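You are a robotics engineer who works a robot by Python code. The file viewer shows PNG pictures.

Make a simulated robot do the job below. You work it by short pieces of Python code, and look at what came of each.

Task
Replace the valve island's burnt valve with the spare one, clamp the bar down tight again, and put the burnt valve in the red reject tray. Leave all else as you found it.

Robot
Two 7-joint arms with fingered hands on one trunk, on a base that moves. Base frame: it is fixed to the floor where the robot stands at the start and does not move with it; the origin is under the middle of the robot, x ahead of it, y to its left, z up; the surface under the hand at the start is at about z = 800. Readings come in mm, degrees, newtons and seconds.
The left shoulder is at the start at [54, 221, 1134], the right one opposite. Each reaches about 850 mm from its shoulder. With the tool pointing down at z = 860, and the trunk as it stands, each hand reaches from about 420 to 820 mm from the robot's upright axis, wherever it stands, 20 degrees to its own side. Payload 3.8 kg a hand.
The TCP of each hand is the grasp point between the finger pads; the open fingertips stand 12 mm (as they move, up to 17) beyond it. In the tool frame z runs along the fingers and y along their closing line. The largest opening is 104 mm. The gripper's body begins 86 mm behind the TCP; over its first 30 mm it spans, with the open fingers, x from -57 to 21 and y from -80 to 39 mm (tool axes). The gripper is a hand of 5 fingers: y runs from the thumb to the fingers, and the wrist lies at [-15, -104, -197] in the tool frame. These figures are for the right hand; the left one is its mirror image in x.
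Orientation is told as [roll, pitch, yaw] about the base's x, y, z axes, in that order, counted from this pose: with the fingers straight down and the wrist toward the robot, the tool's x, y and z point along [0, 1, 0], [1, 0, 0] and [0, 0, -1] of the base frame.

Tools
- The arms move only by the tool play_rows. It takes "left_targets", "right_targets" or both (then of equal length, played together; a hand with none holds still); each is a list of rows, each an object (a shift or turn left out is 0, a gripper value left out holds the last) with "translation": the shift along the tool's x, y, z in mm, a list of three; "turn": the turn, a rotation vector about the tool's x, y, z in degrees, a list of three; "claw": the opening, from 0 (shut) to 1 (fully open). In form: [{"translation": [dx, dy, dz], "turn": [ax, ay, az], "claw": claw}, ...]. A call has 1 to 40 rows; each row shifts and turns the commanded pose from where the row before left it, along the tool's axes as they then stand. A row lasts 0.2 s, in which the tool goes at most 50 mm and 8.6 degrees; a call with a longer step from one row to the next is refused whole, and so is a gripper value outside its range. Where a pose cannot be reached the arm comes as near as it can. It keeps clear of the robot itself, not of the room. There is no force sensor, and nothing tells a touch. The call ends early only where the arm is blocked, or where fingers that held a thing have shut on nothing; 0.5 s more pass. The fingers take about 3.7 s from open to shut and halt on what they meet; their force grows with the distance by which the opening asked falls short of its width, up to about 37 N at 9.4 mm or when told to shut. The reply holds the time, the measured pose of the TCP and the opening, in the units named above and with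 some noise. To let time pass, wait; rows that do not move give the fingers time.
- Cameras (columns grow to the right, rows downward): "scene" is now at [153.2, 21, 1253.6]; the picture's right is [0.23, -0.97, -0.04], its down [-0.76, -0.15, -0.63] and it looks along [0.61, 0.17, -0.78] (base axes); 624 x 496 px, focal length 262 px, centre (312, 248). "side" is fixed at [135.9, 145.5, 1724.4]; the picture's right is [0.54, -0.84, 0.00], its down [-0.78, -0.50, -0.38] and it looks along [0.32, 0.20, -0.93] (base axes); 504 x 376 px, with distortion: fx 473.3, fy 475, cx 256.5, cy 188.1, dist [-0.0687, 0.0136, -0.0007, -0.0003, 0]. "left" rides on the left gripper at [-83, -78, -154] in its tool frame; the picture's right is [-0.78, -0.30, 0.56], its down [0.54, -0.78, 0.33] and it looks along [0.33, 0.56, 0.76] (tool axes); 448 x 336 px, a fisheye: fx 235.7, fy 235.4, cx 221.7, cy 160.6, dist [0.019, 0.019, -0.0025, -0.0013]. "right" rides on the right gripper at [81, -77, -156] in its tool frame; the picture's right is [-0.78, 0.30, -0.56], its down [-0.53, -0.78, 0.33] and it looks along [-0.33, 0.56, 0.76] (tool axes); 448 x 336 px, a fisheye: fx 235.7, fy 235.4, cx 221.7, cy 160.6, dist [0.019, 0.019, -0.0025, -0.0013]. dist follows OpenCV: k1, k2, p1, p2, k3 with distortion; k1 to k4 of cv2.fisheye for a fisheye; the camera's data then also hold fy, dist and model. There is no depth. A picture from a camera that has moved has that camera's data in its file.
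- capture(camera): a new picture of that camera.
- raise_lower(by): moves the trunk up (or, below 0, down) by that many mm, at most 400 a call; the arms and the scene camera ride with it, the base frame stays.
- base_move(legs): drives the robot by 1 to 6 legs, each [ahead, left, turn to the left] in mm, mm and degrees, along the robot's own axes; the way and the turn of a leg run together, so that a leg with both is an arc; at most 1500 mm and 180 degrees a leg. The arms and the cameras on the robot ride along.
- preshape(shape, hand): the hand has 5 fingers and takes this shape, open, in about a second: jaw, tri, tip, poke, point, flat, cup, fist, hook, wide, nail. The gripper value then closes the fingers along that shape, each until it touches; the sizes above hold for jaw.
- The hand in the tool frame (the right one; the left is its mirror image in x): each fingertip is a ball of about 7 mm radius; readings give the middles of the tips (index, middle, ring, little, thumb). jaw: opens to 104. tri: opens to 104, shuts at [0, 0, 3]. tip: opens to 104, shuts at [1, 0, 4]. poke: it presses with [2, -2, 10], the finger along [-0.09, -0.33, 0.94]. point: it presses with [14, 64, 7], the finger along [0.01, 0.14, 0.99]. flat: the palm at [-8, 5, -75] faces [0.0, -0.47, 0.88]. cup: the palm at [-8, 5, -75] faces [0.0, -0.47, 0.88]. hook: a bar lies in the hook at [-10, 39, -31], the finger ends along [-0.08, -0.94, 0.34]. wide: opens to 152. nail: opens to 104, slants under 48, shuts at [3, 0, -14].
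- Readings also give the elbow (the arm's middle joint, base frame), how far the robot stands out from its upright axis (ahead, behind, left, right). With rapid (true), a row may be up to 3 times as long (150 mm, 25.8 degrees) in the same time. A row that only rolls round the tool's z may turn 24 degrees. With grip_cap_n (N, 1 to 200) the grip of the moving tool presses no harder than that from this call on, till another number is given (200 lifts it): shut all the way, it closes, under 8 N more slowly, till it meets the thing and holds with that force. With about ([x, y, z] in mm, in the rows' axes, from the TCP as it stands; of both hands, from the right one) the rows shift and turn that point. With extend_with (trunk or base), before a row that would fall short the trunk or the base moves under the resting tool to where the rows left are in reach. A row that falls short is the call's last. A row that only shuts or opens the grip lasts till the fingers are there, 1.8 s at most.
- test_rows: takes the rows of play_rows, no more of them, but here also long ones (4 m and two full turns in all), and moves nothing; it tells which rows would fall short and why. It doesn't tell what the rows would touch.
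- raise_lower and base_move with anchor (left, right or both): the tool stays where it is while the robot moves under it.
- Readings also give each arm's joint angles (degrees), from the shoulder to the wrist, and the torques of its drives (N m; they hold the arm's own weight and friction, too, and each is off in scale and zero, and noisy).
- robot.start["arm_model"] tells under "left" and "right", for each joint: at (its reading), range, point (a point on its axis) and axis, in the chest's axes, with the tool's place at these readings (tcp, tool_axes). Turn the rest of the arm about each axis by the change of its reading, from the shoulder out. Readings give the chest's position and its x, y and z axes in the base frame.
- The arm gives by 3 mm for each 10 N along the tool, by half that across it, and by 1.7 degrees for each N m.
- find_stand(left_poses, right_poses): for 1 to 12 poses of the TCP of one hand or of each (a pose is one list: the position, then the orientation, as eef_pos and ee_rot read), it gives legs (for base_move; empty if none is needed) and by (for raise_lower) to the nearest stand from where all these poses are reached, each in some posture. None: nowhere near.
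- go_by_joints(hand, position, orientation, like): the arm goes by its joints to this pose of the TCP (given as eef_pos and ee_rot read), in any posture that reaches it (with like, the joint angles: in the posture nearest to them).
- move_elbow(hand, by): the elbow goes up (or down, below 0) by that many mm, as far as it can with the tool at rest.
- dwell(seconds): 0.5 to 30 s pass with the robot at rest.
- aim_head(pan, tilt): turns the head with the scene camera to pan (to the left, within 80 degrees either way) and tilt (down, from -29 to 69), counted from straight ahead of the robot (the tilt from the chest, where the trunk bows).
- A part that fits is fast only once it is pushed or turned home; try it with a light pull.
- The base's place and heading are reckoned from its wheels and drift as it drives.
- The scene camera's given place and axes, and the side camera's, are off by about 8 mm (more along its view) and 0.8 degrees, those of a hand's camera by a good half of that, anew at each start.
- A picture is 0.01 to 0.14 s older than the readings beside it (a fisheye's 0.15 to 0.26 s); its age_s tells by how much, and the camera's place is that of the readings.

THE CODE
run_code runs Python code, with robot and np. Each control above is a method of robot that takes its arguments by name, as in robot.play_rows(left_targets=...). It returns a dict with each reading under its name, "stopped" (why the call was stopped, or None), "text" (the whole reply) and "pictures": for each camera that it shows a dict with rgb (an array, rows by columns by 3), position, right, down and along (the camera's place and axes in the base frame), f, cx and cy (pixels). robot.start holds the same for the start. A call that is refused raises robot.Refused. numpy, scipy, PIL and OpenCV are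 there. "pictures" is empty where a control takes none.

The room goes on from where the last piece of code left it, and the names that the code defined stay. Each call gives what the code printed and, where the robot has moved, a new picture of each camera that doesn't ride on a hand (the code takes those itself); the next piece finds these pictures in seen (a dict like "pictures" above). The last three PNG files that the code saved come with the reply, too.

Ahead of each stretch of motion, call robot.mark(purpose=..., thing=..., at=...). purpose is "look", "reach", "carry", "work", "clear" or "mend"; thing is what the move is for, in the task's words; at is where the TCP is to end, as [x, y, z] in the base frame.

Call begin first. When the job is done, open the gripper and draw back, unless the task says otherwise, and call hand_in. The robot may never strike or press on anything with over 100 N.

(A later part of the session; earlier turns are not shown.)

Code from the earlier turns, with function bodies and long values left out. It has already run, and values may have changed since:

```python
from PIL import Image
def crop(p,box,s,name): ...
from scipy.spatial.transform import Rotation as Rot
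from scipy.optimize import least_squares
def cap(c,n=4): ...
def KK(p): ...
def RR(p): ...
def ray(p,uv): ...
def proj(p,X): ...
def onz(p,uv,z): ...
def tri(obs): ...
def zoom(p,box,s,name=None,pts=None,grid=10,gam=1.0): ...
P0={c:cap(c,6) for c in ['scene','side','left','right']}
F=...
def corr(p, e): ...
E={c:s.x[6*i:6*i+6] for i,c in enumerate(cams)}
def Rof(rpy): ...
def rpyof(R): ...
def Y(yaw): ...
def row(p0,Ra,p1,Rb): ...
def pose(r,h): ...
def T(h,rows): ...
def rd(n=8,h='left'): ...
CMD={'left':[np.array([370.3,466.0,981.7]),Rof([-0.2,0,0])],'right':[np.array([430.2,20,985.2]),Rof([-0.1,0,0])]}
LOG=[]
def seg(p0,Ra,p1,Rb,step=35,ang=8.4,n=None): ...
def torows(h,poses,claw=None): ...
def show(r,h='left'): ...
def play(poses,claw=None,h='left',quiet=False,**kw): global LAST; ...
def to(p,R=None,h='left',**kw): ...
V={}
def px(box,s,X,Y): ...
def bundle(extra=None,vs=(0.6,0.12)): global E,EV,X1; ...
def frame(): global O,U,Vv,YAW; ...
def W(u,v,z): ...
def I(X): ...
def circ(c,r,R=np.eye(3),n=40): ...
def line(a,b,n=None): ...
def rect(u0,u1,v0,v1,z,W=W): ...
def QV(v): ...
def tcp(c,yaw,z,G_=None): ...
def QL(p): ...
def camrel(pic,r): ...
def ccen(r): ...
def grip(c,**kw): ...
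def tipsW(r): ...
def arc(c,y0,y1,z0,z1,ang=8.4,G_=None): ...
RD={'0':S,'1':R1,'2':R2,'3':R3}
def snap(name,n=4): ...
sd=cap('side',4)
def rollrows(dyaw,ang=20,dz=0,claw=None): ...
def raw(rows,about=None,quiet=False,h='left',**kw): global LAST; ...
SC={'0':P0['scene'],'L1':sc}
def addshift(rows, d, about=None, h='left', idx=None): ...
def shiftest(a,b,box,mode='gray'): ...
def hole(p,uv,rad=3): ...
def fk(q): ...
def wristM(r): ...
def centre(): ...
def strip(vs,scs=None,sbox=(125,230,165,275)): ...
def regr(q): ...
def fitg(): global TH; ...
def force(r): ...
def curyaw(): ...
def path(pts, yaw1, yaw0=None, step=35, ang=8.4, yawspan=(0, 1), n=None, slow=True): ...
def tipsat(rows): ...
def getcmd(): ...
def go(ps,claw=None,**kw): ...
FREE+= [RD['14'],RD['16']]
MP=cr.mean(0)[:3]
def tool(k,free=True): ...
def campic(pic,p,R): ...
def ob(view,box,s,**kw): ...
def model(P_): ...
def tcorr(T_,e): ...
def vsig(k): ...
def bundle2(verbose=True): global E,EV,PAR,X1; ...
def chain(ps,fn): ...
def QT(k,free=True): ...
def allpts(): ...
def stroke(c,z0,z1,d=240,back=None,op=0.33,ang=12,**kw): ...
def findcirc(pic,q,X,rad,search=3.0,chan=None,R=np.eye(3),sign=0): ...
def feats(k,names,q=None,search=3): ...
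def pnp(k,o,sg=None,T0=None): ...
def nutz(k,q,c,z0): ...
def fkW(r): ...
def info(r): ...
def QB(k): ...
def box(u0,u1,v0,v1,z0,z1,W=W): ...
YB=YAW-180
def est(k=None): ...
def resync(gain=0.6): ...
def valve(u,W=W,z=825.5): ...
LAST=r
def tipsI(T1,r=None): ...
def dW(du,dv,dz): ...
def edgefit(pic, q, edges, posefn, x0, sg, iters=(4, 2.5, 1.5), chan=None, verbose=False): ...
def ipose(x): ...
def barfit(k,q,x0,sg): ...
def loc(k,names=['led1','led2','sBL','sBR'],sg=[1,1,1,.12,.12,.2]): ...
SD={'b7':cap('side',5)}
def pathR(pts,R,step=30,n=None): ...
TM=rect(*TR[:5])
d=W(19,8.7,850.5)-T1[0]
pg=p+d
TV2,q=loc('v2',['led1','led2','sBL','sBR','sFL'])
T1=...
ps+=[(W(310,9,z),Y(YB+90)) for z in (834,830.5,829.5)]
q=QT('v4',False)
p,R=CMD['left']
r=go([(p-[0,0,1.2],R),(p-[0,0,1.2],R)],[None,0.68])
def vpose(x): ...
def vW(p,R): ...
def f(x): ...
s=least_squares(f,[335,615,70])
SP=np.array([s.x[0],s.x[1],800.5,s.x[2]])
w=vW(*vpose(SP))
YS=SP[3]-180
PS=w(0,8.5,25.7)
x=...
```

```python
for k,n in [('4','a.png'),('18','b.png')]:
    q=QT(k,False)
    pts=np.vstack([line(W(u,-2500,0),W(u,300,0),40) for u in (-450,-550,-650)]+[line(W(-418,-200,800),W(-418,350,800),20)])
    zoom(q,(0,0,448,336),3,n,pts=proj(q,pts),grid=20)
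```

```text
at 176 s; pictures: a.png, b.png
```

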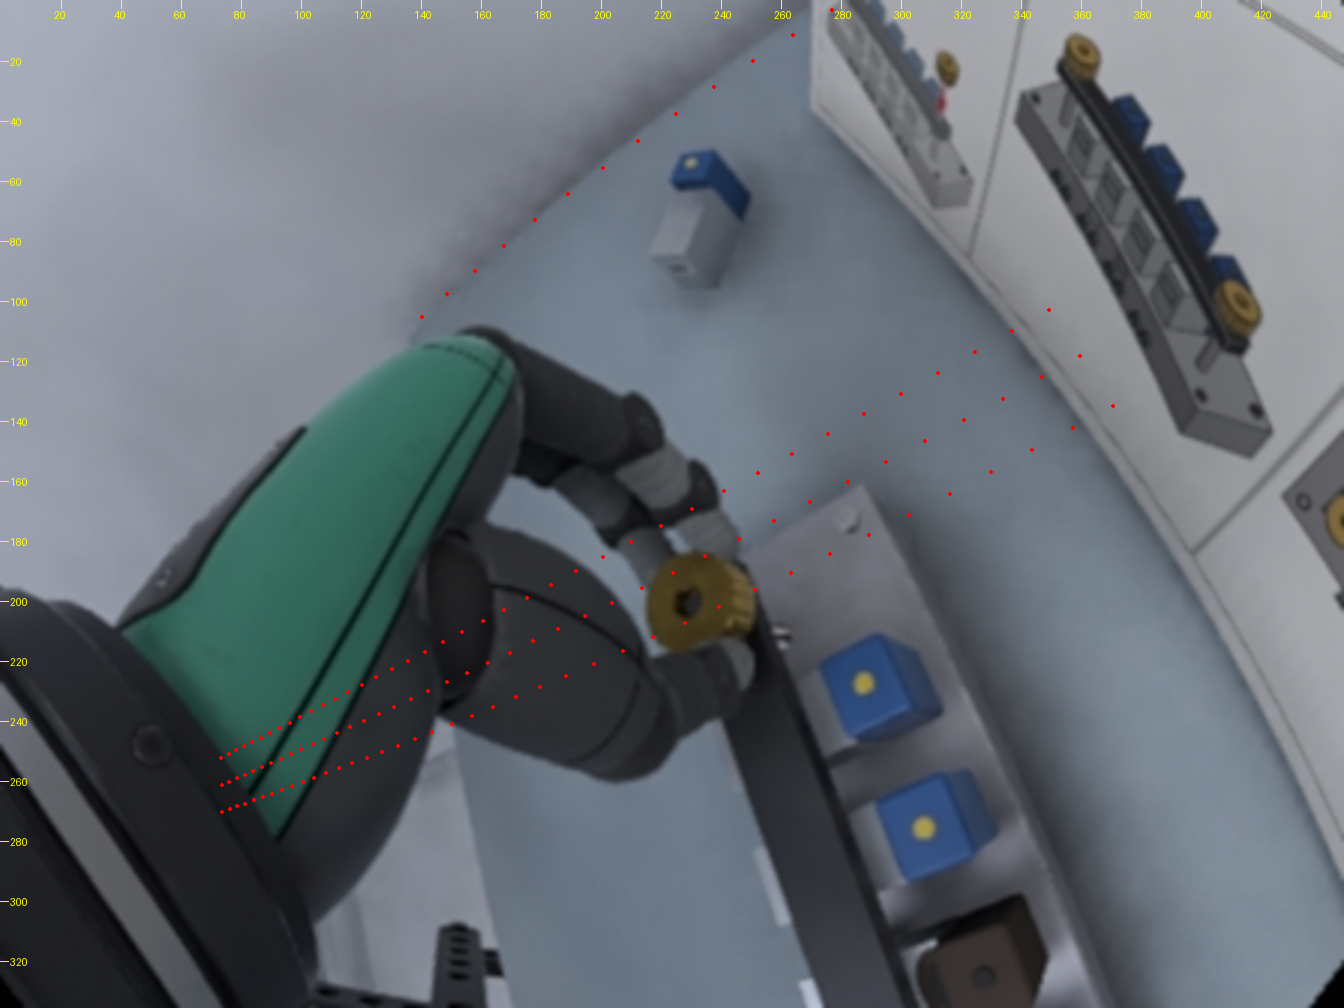

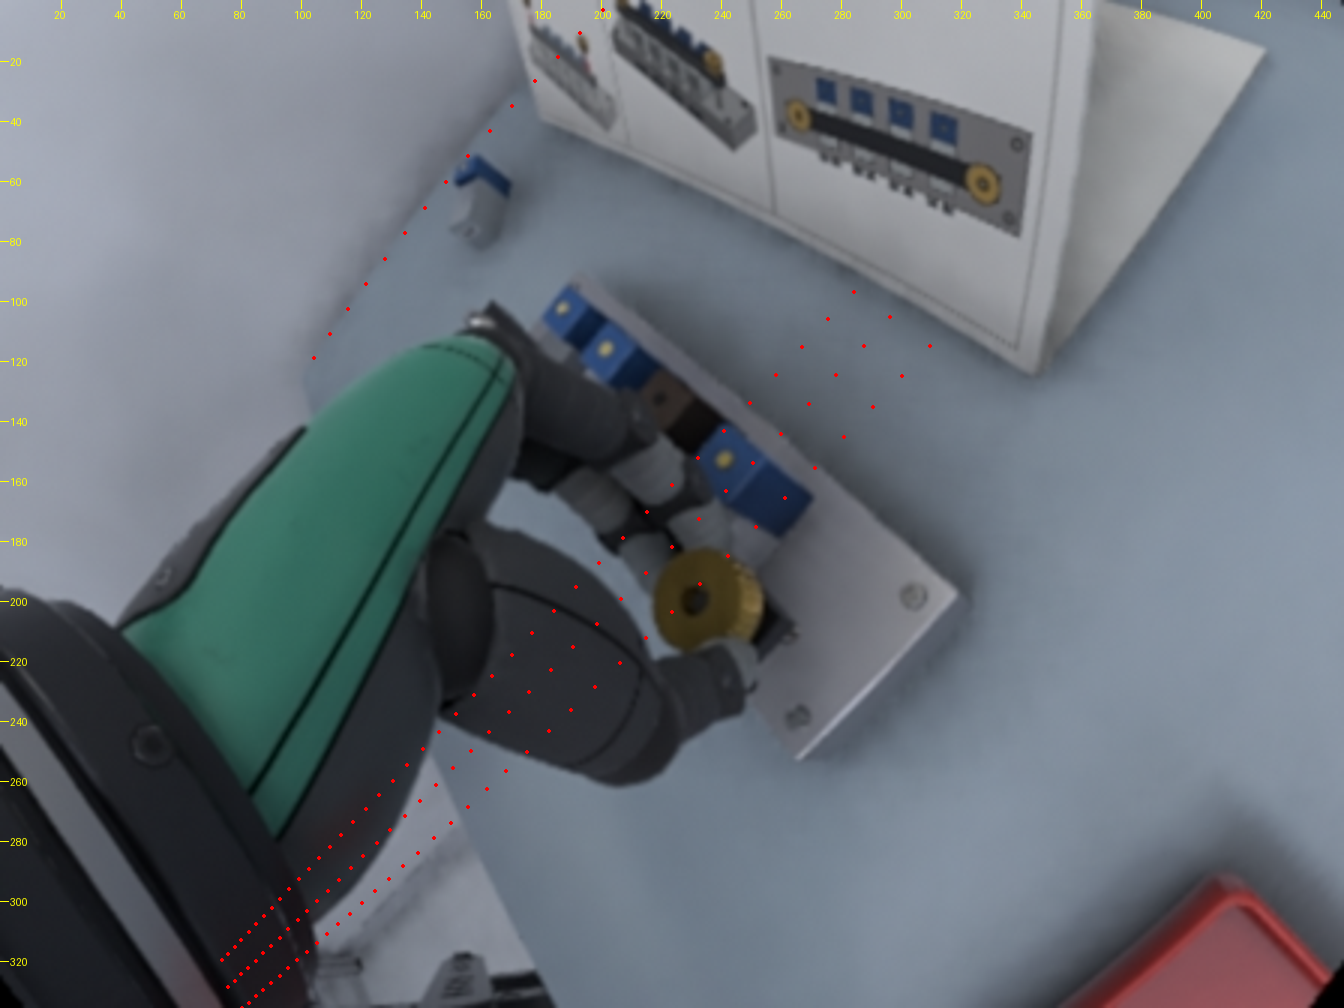

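```python
for uv in [(158,400),(146,470)]: print(I(onz(QV('scene'),uv,0)))
for uv in [(119,300),(112,332)]: print(I(onz(QV('side'),uv,0)))
print('elbow u so far',min(I(np.array(l[2]['left_elbow']))[0] for l in LOG))
p,R=CMD['left']
for ys in [SP[3],SP[3]-180]:
    ps=[(p+[0,0,8],R),(p+[0,0,26],R)]
    ps=chain(ps,lambda:path([W(295,9,885),W(150,10,915),W(-120,20,915),W(-270,36,885),PS+[0,0,35]],ys,step=45))
    ps+=[(PS+[0,0,z],Y(ys)) for z in (24,19,18)]
    print(len(ps),T('left',torows('left',ps)))
```

```text
[-484.38  -38.3     0.  ]
[-493.3  -270.69    0.  ]
[-465.85 -151.82    0.  ]
[-464.38 -265.18    0.  ]
elbow u so far -336.12461993533583
24 every row is in reach
24 every row is in reach
at 176 s; pictures: scene, side
```

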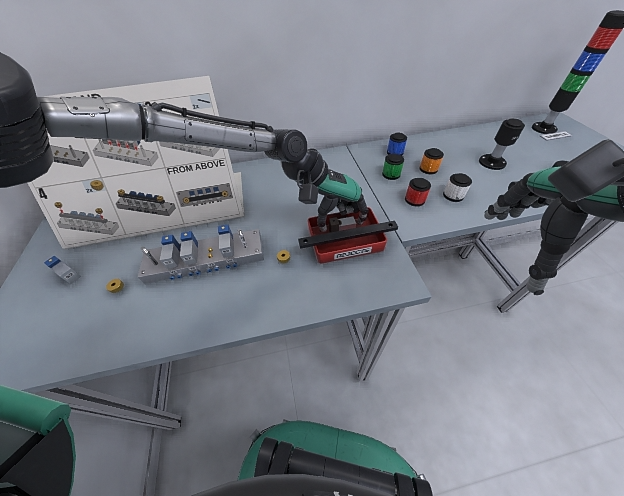

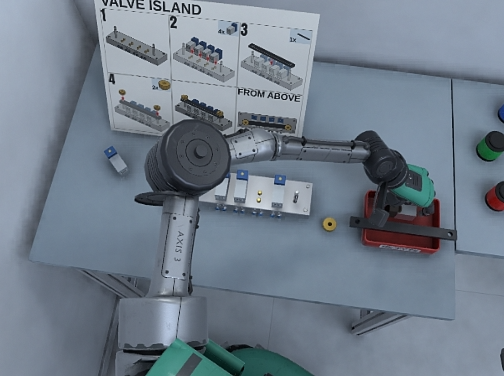

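```python
robot.mark(purpose='reach',thing='spare valve',at=PS.round().tolist())
r=go(ps,[None]*3+[0.72]*(len(ps)-3))
snap('s1'); FREE.append(RD['s1']); fitg()
# valve edges seen from its left rear (origin: middle of the body's underside)
def VE(hw=11,vf=-20,vb=20,h=30,cw=10,cb=36,ch=37):
    return [([-hw+2,vf,h],[hw-2,vf,h],0),([-hw,vf+2,h],[-hw,vb-4,h],0),([hw,vf+2,h],[hw,vb-6,h],0),([-hw,vf,h-3],[-hw,vf,3],0),
            ([-hw,vf+3,0],[-hw,vb-3,0],0),([-cw+2,vb,ch],[cw-2,vb,ch],0),([-cw,vb+2,ch],[-cw,cb-2,ch],0),([-cw,vb+3,1],[-cw,cb-2,1],0),([-hw,vb,h-3],[-hw,vb,4],0)]
TS1=est('s1'); q=corr(campic(V['s1'],*TS1),E['left'])
x,pts,sd,ok=edgefit(V['s1'],q,VE(),vpose,SP,np.array([4,4,.01,3])); print(x,sd,ok,TS1[0]-CMD['left'][0])
w=vW(*vpose(x))
zoom(q,(195,135,305,270),9,'a.png',pts=proj(q,np.vstack([pts,w(0,29,38.5),tipsW(r)])),gam=0.7)
```

```text
Traceback (most recent call last):
  File "code58", line 3, in <module>
    r=go(ps,[None]*3+[0.72]*(len(ps)-3))
  File "code28", line 6, in go
    r=play(ps,claw,**kw); info(r)
  File "code9", line 25, in play
    r=robot.play_rows(**{h+'_targets':torows(h,poses,claw)},**kw)
Refused: row 11 steps farther than a row can; nothing moved
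at 176 s; pictures: scene, side
```

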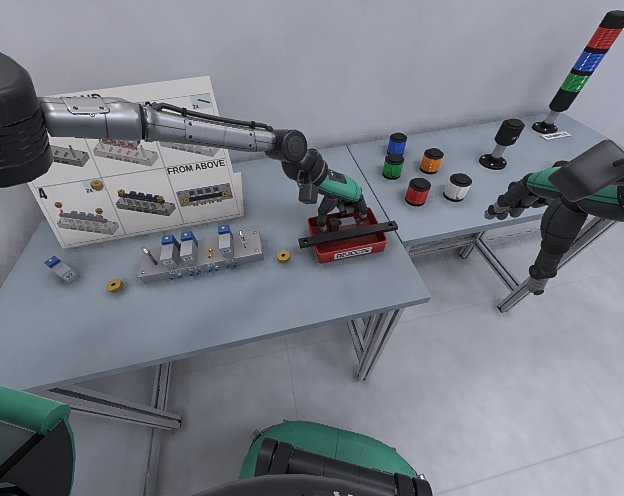

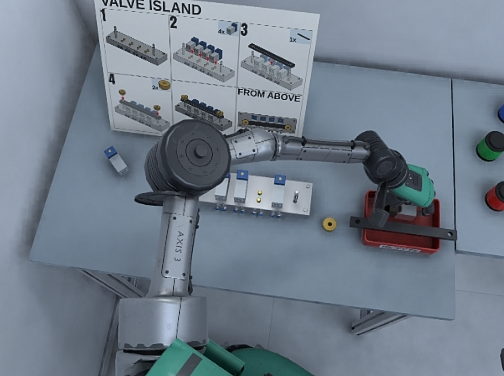

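```python
p,R=CMD['left']; ys=SP[3]-180
ps=[(p+[0,0,8],R),(p+[0,0,26],R)]
ps=chain(ps,lambda:path([W(295,9,885),W(150,10,915),W(-120,20,915),W(-270,36,885),PS+[0,0,35]],ys,step=38))
ps+=[(PS+[0,0,z],Y(ys)) for z in (24,19,18)]
r=go(ps,[None]*3+[0.72]*(len(ps)-3))
snap('s1'); FREE.append(RD['s1']); fitg()
# valve edges seen from its left rear (origin: middle of the body's underside)
def VE(hw=11,vf=-20,vb=20,h=30,cw=10,cb=36,ch=37):
    return [([-hw+2,vf,h],[hw-2,vf,h],0),([-hw,vf+2,h],[-hw,vb-4,h],0),([hw,vf+2,h],[hw,vb-6,h],0),([-hw,vf,h-3],[-hw,vf,3],0),
            ([-hw,vf+3,0],[-hw,vb-3,0],0),([-cw+2,vb,ch],[cw-2,vb,ch],0),([-cw,vb+2,ch],[-cw,cb-2,ch],0),([-cw,vb+3,1],[-cw,cb-2,1],0),([-hw,vb,h-3],[-hw,vb,4],0)]
TS1=est('s1'); q=corr(campic(V['s1'],*TS1),E['left'])
x,pts,sd,ok=edgefit(V['s1'],q,VE(),vpose,SP,np.array([4,4,.01,3])); print(x,sd,ok,TS1[0]-CMD['left'][0])
w=vW(*vpose(x))
zoom(q,(195,135,305,270),9,'a.png',pts=proj(q,np.vstack([pts,w(0,29,38.5),tipsW(r)])),gam=0.7)
```

```text
t 182.1 stop None pos [335.9, 622.2, 843.4] rot [0.0, -0.2, -109.1] | cmd [337.4 621.9 844.2] [   0.     0.  -109.2] w 75.1
   tips [-0.2, 43.9, 3.6] [9.2, -4.5, -46.9] [-0.5, -45.5, 3.1] q [104.9, 74.9, -125.3, 40.3, 133.6, -104.6, -148.5] tau [6.93, -1.26, 4.51, -3.15, 0.52, -0.51, -0.23] elbow [155.5, 497.8, 1127.6] chest [14.5, -0.6, 1140.1]
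    ["left joints allow a turn about the tool's z of: [30.0, -300.0]"]
   F [ 0.2 -0.3 -1.2] M [-0.67  0.11 -0.05] FK-cmd [-2.18 -0.35  0.28] read-cmd [-1.45  0.27 -0.8 ] pitch 0.1554
[333.48 615.2  800.5   71.47] 0.4426095902795561 0.9108910891089109 [-1.15  0.21 -0.11]
at 182 s; pictures: scene, side, a.png
```

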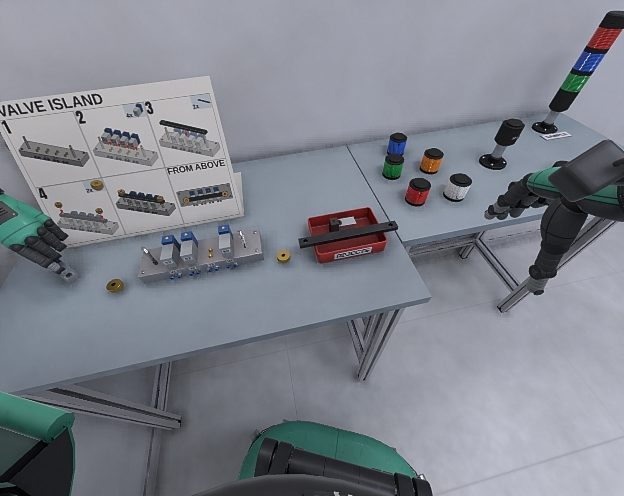

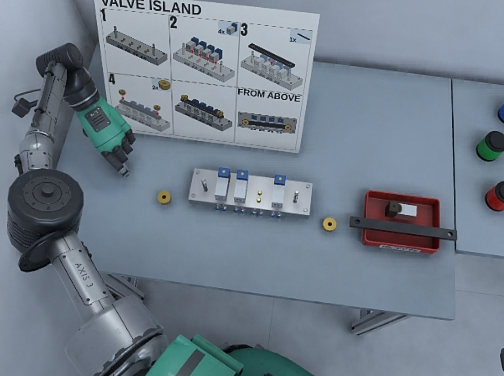

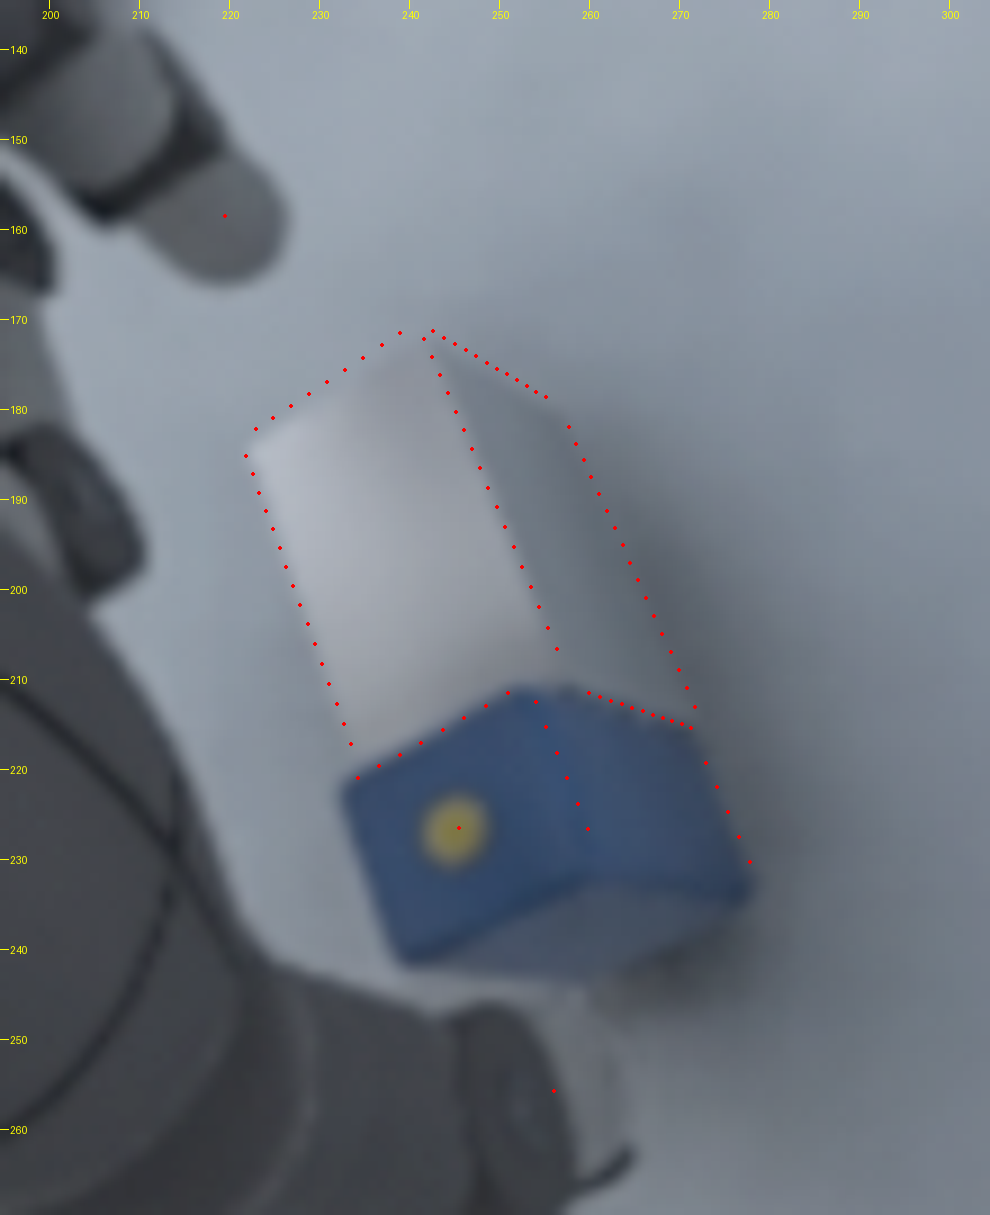

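```python
p,R=CMD['left']; pg=p+w(0,8.9,25.4)-TS1[0]; Rg=Y(x[3]-180-0.1); print(pg-p)
r=go([(pg+[0,0,10],Rg),(pg+[0,0,2.5],Rg),(pg,Rg),(pg,Rg)],[0.66,None,None,0.0],grip_cap_n=18)
snap('s2')
QTOOL=lambda k: corr(campic(V[k],np.zeros(3),np.eye(3)),E['left'])
RVT=np.diag([1.,-1,-1])
def hpose(x): return np.array(x[:3]),RVT@Rot.from_rotvec(x[3:6],degrees=True).as_matrix()
def inhand(k,sg=[2,2,.05,.05,.05,2],z=25.4):
    x,pts,sd,ok=edgefit(V[k],QTOOL(k),VE(),hpose,np.array([0,8.9,z,0,0,0.]),np.array(sg)); print(k,x,round(sd,2),round(ok,2)); return x,pts
ims=[]
for k in ['v2','v3','v4','s2']:
    xh,pts=inhand(k); inhand(k,[2,2,1,3,3,3]); ims.append(np.array(zoom(V[k],(200,150,275,250),6,pts=proj(QTOOL(k),pts),gam=0.7)))
Image.fromarray(np.hstack(ims)).save('a.png')
```

```text
[  0.11   1.5  -18.19]
t 184.7 stop None pos [336.0, 623.4, 824.9] rot [0.0, -0.2, -108.7] | cmd [337.5 623.4 826. ] [   0.     0.  -108.6] w 49.4
   tips [-0.9, 31.3, 4.0] [8.7, -4.3, -53.3] [0.1, -35.1, 2.9] q [100.1, 73.3, -124.8, 37.7, 136.5, -102.9, -150.5] tau [7.52, -0.64, 4.11, -3.73, 0.44, -0.7, -0.15] elbow [161.8, 495.7, 1118.3] chest [14.5, -0.6, 1140.0]
    ["left joints allow a turn about the tool's z of: [30.0, -120.0]"]
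   F [-0.1 -0.1  0.4] M [-0.8  -0.04 -0.03] FK-cmd [-2.84 -1.02 -0.1 ] read-cmd [-1.46 -0.03 -1.11] pitch 0.1554
v2 [ 0.49  9.38 25.4   0.02  0.01  0.42] 0.36 0.95
v2 [ 0.11  8.19 24.88  2.51  0.42  0.89] 0.27 0.95
v3 [ 0.59  9.6  25.41  0.02 -0.   -0.08] 0.38 0.89
v3 [ 0.91  9.48 26.36  1.79  0.2   0.22] 0.25 0.9
v4 [ 0.58  9.67 25.4   0.02 -0.    0.1 ] 0.46 0.96
v4 [-0.15  7.32 23.48  2.96 -0.41  1.01] 0.33 0.95
s2 [ 0.65  8.42 25.42  0.03 -0.01 -0.26] 0.44 0.9
s2 [ 1.07  7.96 26.77  1.93  0.28  0.22] 0.28 0.94
at 185 s; pictures: scene, side, a.png
```

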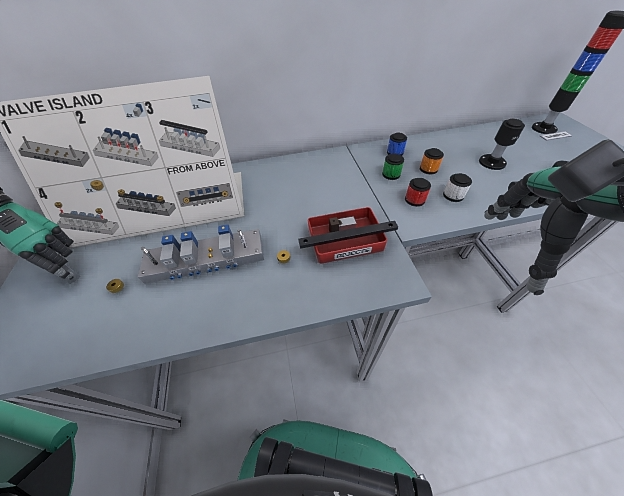

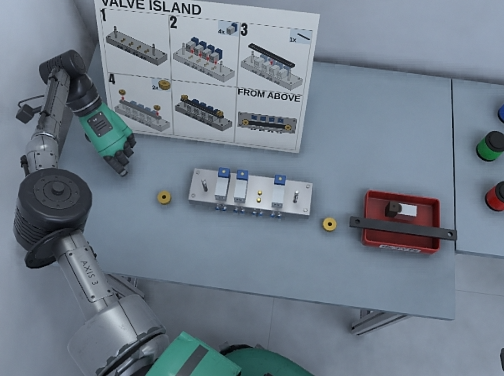

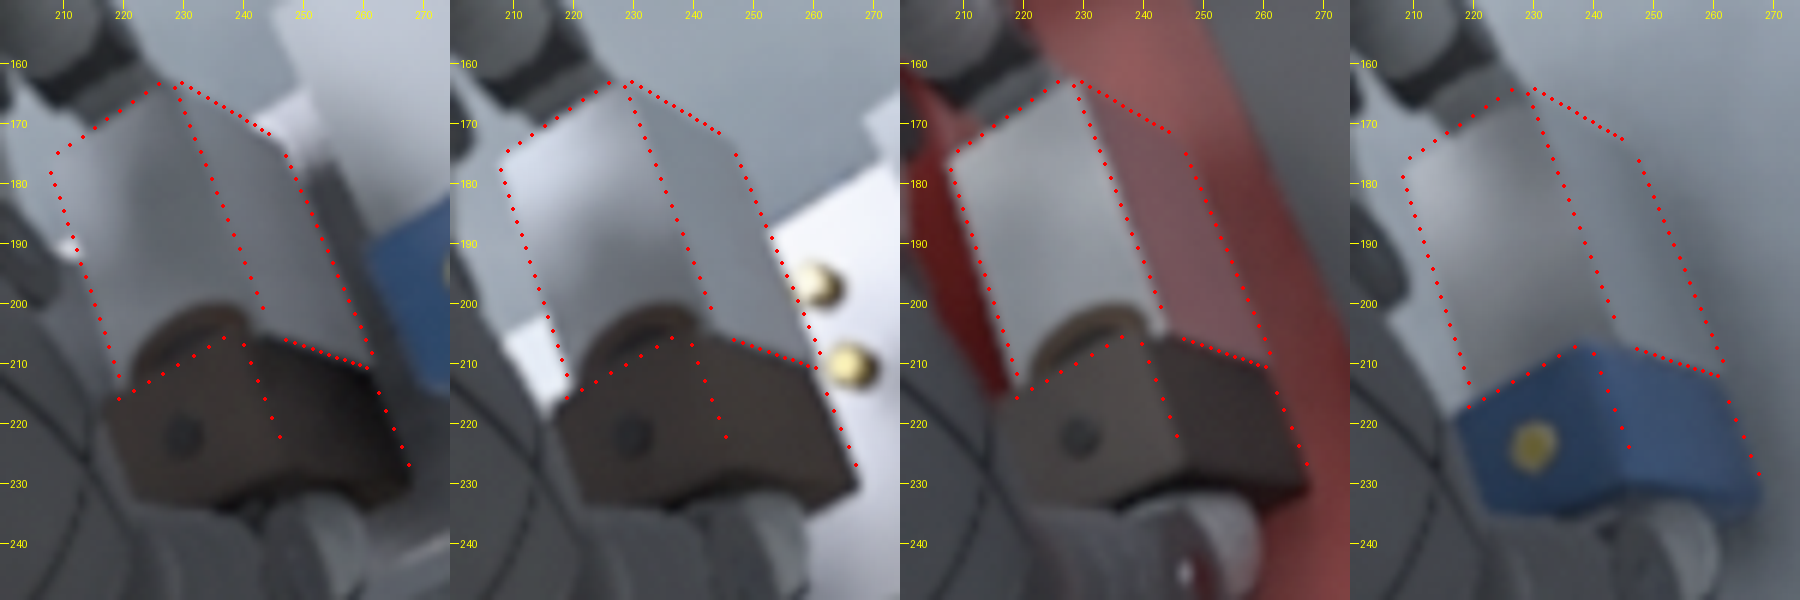

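```python
robot.mark(purpose='carry',thing='spare valve',at=W(18.5,8,851).round().tolist())
p,R=CMD['left']; CMD['left'][0]=p+np.array([-0.3,0,-0.3]); p=CMD['left'][0]
ps=[(p+[0,0,5],R),(p+[0,0,20],R)]
ps=chain(ps,lambda:path([W(-270,34,885),W(-170,18,920),W(-50,9,918),W(10,8,905),W(18.5,7.8,886)],YB,step=32,yawspan=(0,0.8)))
ps+=[(W(18.5,7.8,z),Y(YB)) for z in (875,867,863,862.5)]
r=go(ps)
snap('s3'); T1,q=loc('s3',['led1','led2','sBL','sBR','sFL'])
xh,pts=inhand('s3'); inhand('s3',[2,2,1,3,3,3])
def valvefit(k,q,u,z,sg=[2,2,.01,.01,.01,2]):
    x,pts,sd,ok=edgefit(V[k],q,VE(),ipose,np.array([u,0,z,0,0,0.]),np.array(sg)); print(k,'valve',x,round(sd,2),round(ok,2)); return x,pts
xv,pts=valvefit('s3',q,19,T1[0][2]-25.4)
zl=T1[0][2]-25.4+38.5; uv,s=findcirc(V['s3'],q,W(19,29,zl),3,4,chan=[.5,.5,-.5],sign=-1); print('LED',I(onz(q,uv,zl)))
_,q2=loc('v2',['led1','led2','sBL','sBR','sFL']); valvefit('v2',q2,19,825.5); valvefit('v2',q2,-19,825.5); print('burnt LED',I(onz(q2,findcirc(V['v2'],q2,W(19,29,864),3,3,sign=1)[0],864)))
zoom(q,(170,90,420,310),5.5,'a.png',pts=proj(q,np.vstack([pts,allpts()])),gam=0.7)
SC['s3']=cap('scene',5); zoom(SC['s3'],(150,205,260,285),12,'c.png',gam=0.7)
```

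```text
t 189.2 stop None pos [437.1, 327.6, 861.3] rot [-0.3, -0.2, -155.4] | cmd [437.9 327.1 862.5] [   0.     0.  -155.4] w 49.0
   tips [-0.9, 31.3, 4.0] [8.8, -1.5, -59.6] [-0.6, -33.7, 2.7] q [108.8, 56.6, -116.5, 81.6, 124.9, -99.2, -134.7] tau [13.12, -0.89, 7.1, -1.49, 0.68, -0.66, -0.14] elbow [239.2, 450.0, 1152.0] chest [14.5, -0.7, 1139.6]
    ["left joints allow a turn about the tool's z of: [50.0, -280.0]"]
   F [-0.3  0.2  1.6] M [-0.9  -0.06 -0.03] FK-cmd [-1.88 -0.34  0.01] read-cmd [-0.79  0.55 -1.2 ] pitch 0.1559
s3 tool [ 18.31   7.61 863.29] [  -0.28   -0.29 -155.21] e [ 0.98 -1.09 -1.37 -0.05 -0.02 -0.15] 1.31
s3 [-0.04  8.03 25.41  0.03  0.01  0.42] 0.48 0.92
s3 [-0.03  7.45 26.14  1.96  0.78  0.63] 0.31 0.94
s3 valve [ 18.27  -0.44 837.89   0.     0.     0.67] 0.45 0.91
LED [ 19.27  28.56 876.39]
v2 tool [ 18.99   9.72 850.87] [   0.07   -0.13 -155.5 ] e [ 0.28 -0.29 -0.38 -0.03 -0.16 -0.  ] 0.74
v2 valve [ 19.47   0.32 825.5    0.     0.     0.33] 0.35 0.95
v2 valve [-19.03  -0.07 825.5    0.    -0.     1.53] 0.49 0.89
burnt LED [ 19.87  29.43 864.  ]
at 189 s; pictures: scene, side, a.png, c.png
```

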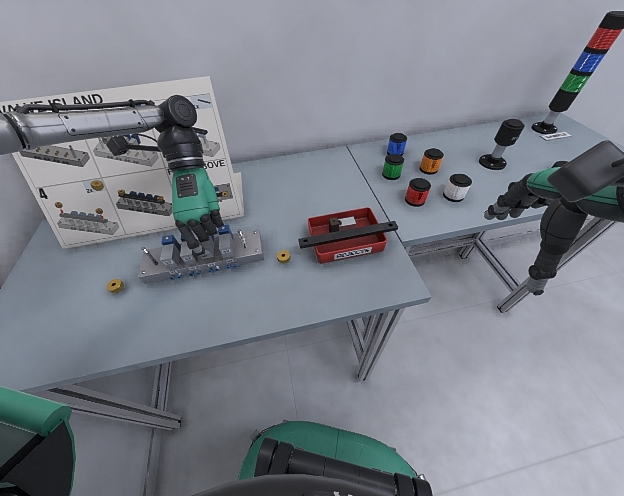

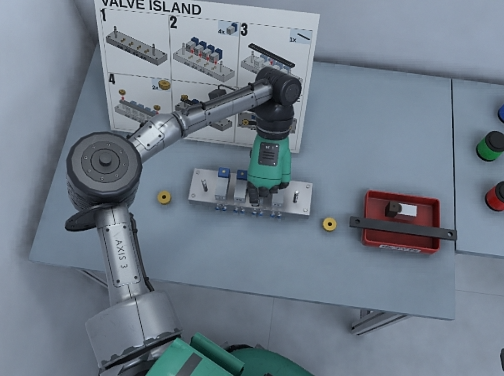

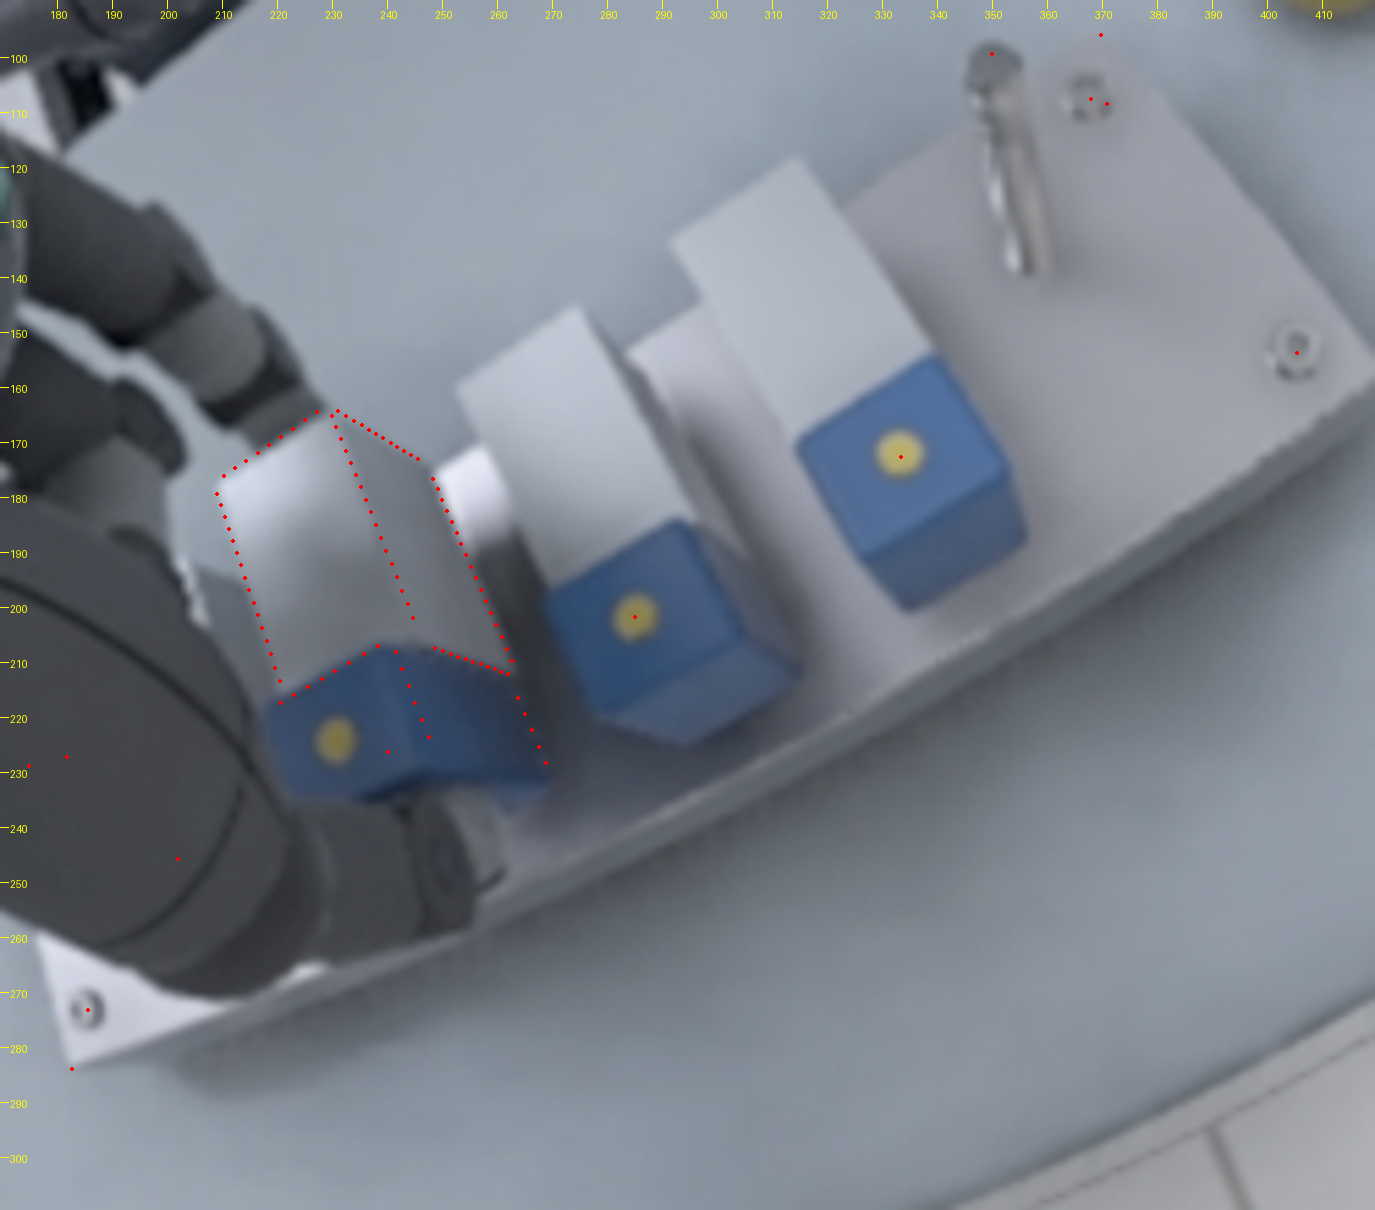

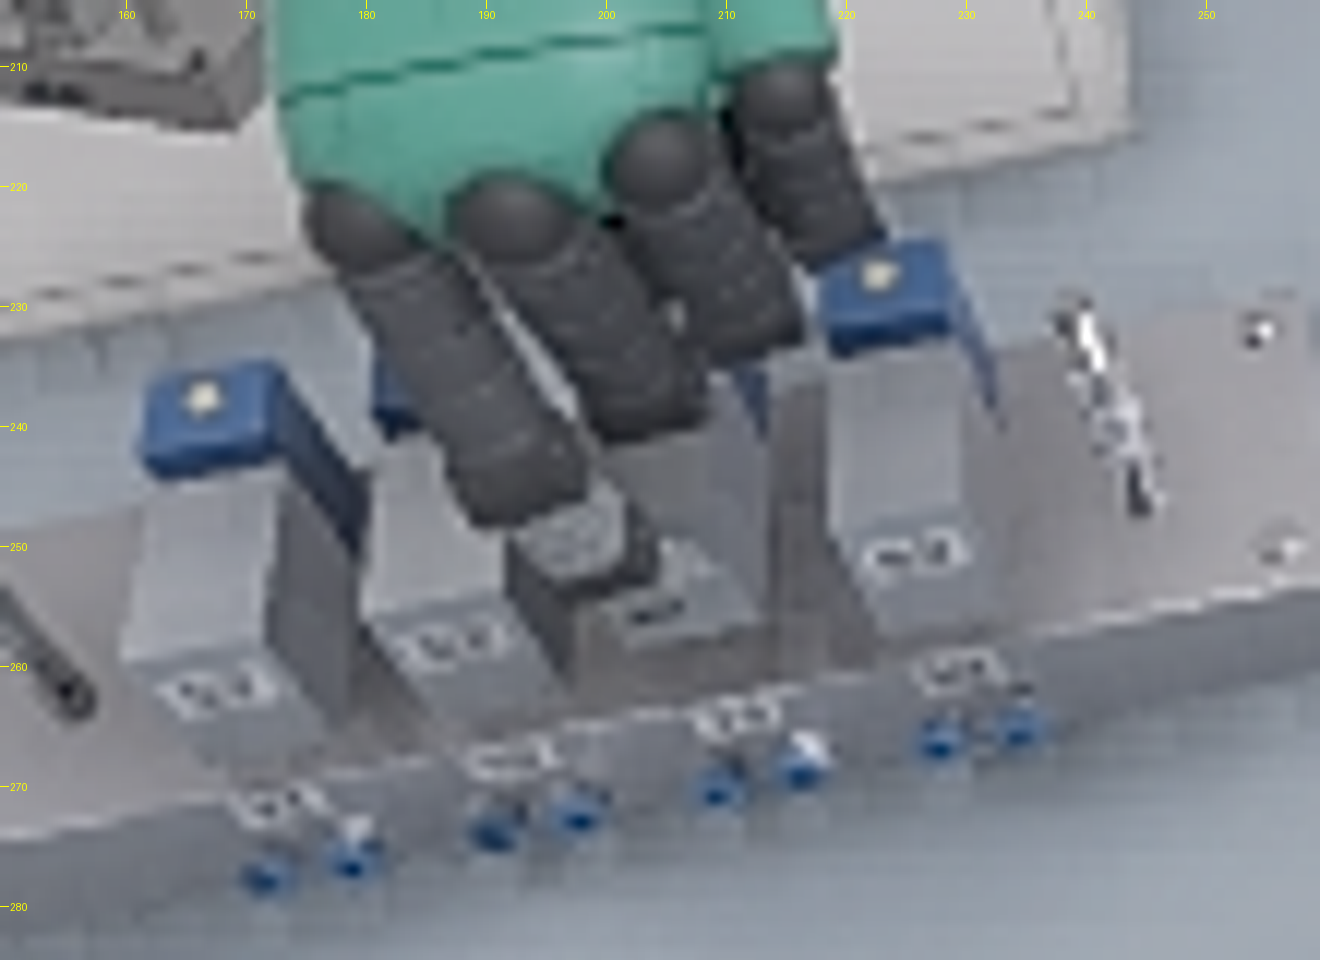

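```python
robot.mark(purpose='work',thing='spare valve',at=W(19,8,850).round().tolist())
p,R=CMD['left']; F0=force(LAST)
r=go([(p+dW(0.5,0.5,-z),R) for z in (2,5,8,11,13,14.2)]); print(force(r)-F0)
snap('s4'); T1,q=loc('s4',['led1','led2','sBL','sBR','sFL'])
xv,pts=valvefit('s4',q,19,825.5); inhand('s4')
uv,s=findcirc(V['s4'],q,W(19,29,864),3,4,chan=[.5,.5,-.5],sign=-1); print('LED',I(onz(q,uv,864)))
zoom(q,(170,90,420,310),5.5,'a.png',pts=proj(q,np.vstack([valve(19),allpts()])),gam=0.7)
SC['s4']=cap('scene',5); zoom(SC['s4'],(150,205,260,285),12,'c.png',gam=0.7)
```

```text
t 190.6 stop None pos [438.6, 326.6, 850.6] rot [-0.1, -0.1, -155.4] | cmd [438.6 326.8 848.3] [   0.     0.  -155.4] w 49.0
   tips [-0.9, 31.3, 4.0] [8.8, -1.5, -59.6] [-0.6, -33.7, 2.7] q [107.2, 56.1, -116.3, 80.9, 124.4, -98.0, -135.4] tau [9.97, -1.47, 5.91, -1.64, 0.4, 0.03, -0.28] elbow [239.2, 450.4, 1143.3] chest [14.7, 0.1, 1139.4]
    ["left joints allow a turn about the tool's z of: [50.0, -280.0]"]
   F [ 0.4 -0.8 -5.2] M [-0.2   0.24 -0.08] FK-cmd [-1.12 -0.01  2.6 ] read-cmd [ 0.05 -0.21  2.3 ] pitch 0.1552
[ 0.65 -0.91 -6.78]
s4 tool [ 19.05   7.99 851.59] [  -0.3    -0.12 -155.32] e [-0.12 -0.6  -1.03 -0.03 -0.16 -0.05] 0.72
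s4 valve [ 19.46  -0.7  825.5    0.     0.    -0.04] 0.41 0.87
s4 [ 0.14  8.31 25.42  0.04 -0.01 -0.2 ] 0.48 0.9
LED [ 20.38  28.5  864.  ]
at 191 s; pictures: scene, side, a.png, c.png
```

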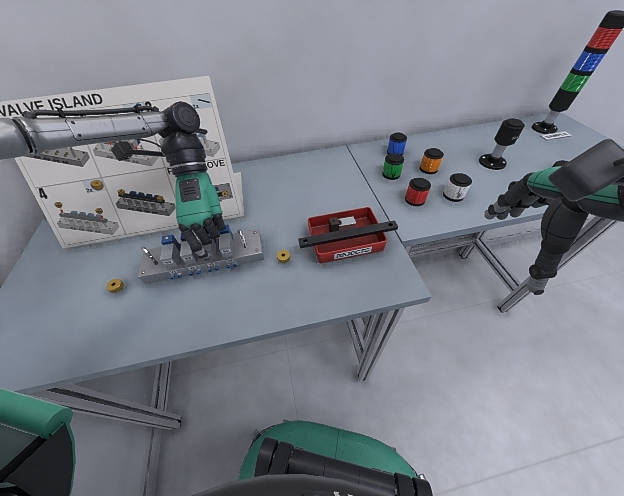

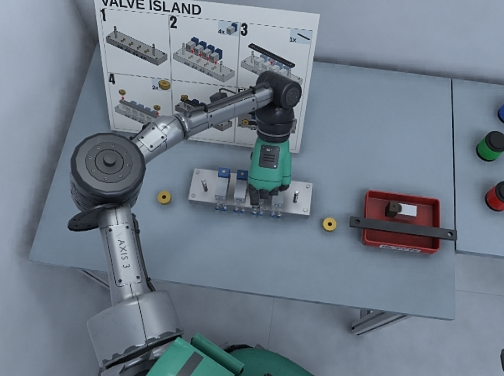

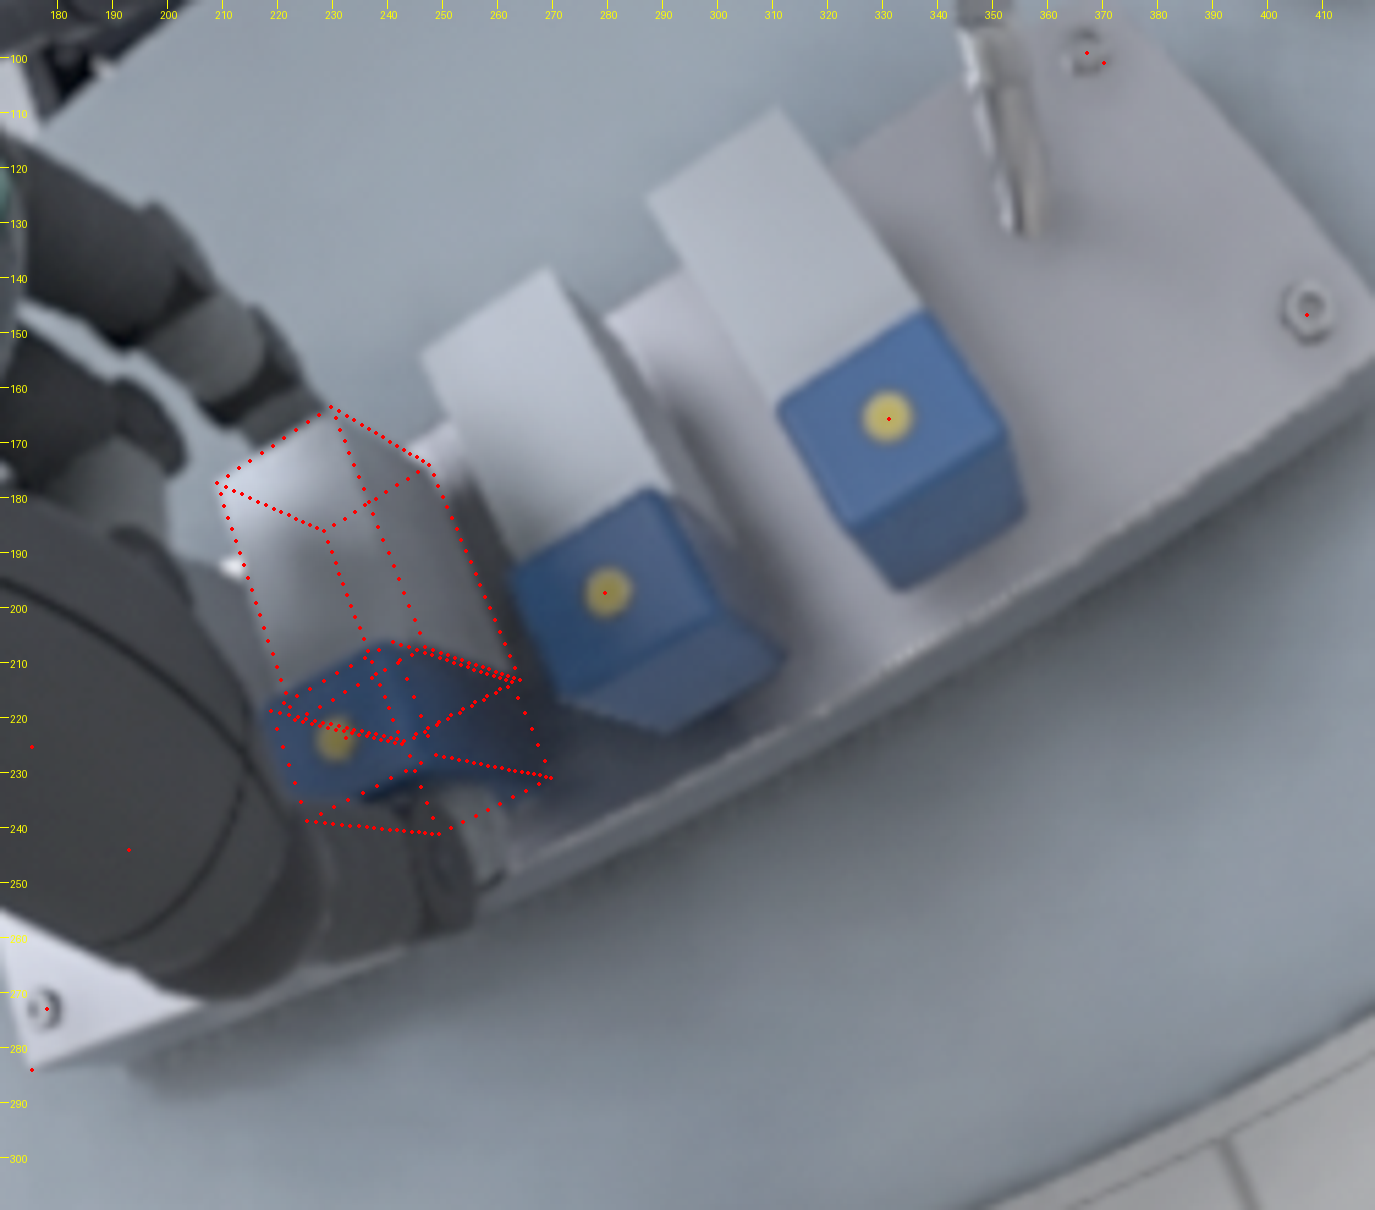

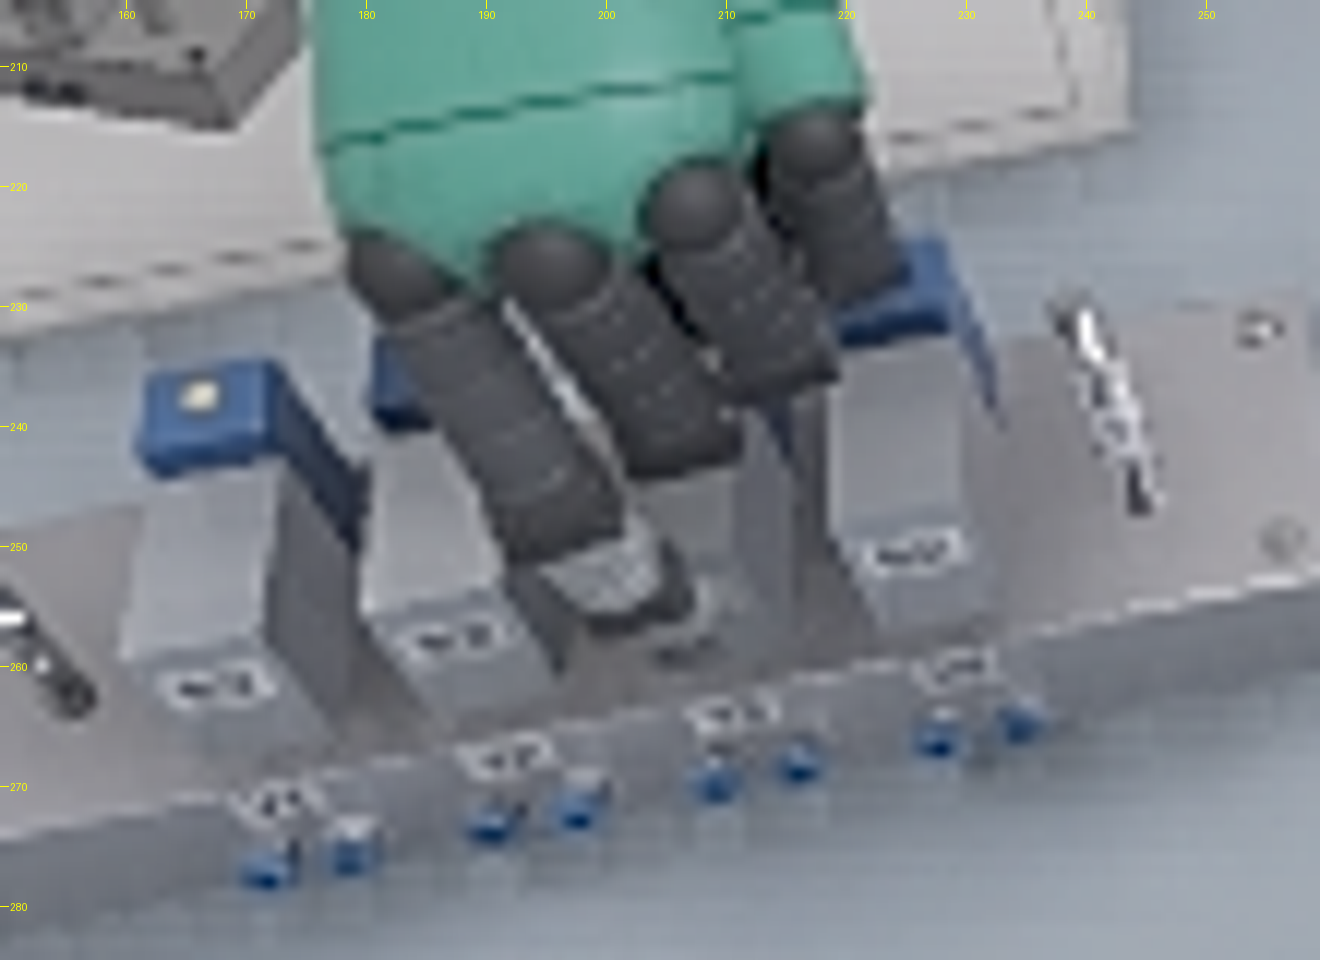

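```python
p,R=CMD['left']
r=go([(p-[0,0,z],R) for z in (2.5,5,5.2)],grip_cap_n=24); print(force(r)-F0)
snap('s5'); T1,q=loc('s5',['led1','led2','sBL','sBR','sFL'])
xv,pts=valvefit('s5',q,19,825.5); inhand('s5')
uv,s=findcirc(V['s5'],q,W(19,29,864),3,4,chan=[.5,.5,-.5],sign=-1); print('LED',I(onz(q,uv,864)))
```

```text
t 191.5 stop None pos [437.7, 326.8, 850.0] rot [0.1, 0.2, -155.5] | cmd [438.6 326.8 843.1] [   0.     0.  -155.4] w 47.0
   tips [-0.9, 31.3, 4.0] [8.8, -1.5, -59.6] [-0.6, -33.7, 2.7] q [107.0, 56.2, -116.1, 80.8, 124.1, -97.8, -135.7] tau [6.06, -1.39, 3.24, -1.45, -0.31, 1.0, -0.33] elbow [239.2, 450.4, 1143.3] chest [14.2, -1.2, 1139.5]
    ["left joints allow a turn about the tool's z of: [50.0, -280.0]"]
   F [  0.9  -0.7 -15.9] M [ 1.    0.4  -0.14] FK-cmd [-0.29 -0.17  7.24] read-cmd [-0.85 -0.01  6.9 ] pitch 0.1546
[  1.21  -0.88 -17.44]
s5 tool [ 19.46   7.86 850.03] [   0.06    0.1  -155.28] e [ 0.22  0.03  0.43 -0.09 -0.01 -0.22] 1.6
s5 valve [ 19.55  -0.53 825.5    0.    -0.     0.3 ] 0.5 0.83
s5 [ 0.45  8.85 25.41  0.03 -0.    0.08] 0.42 0.81
LED [ 20.05  28.34 864.  ]
at 192 s; pictures: scene, side
```

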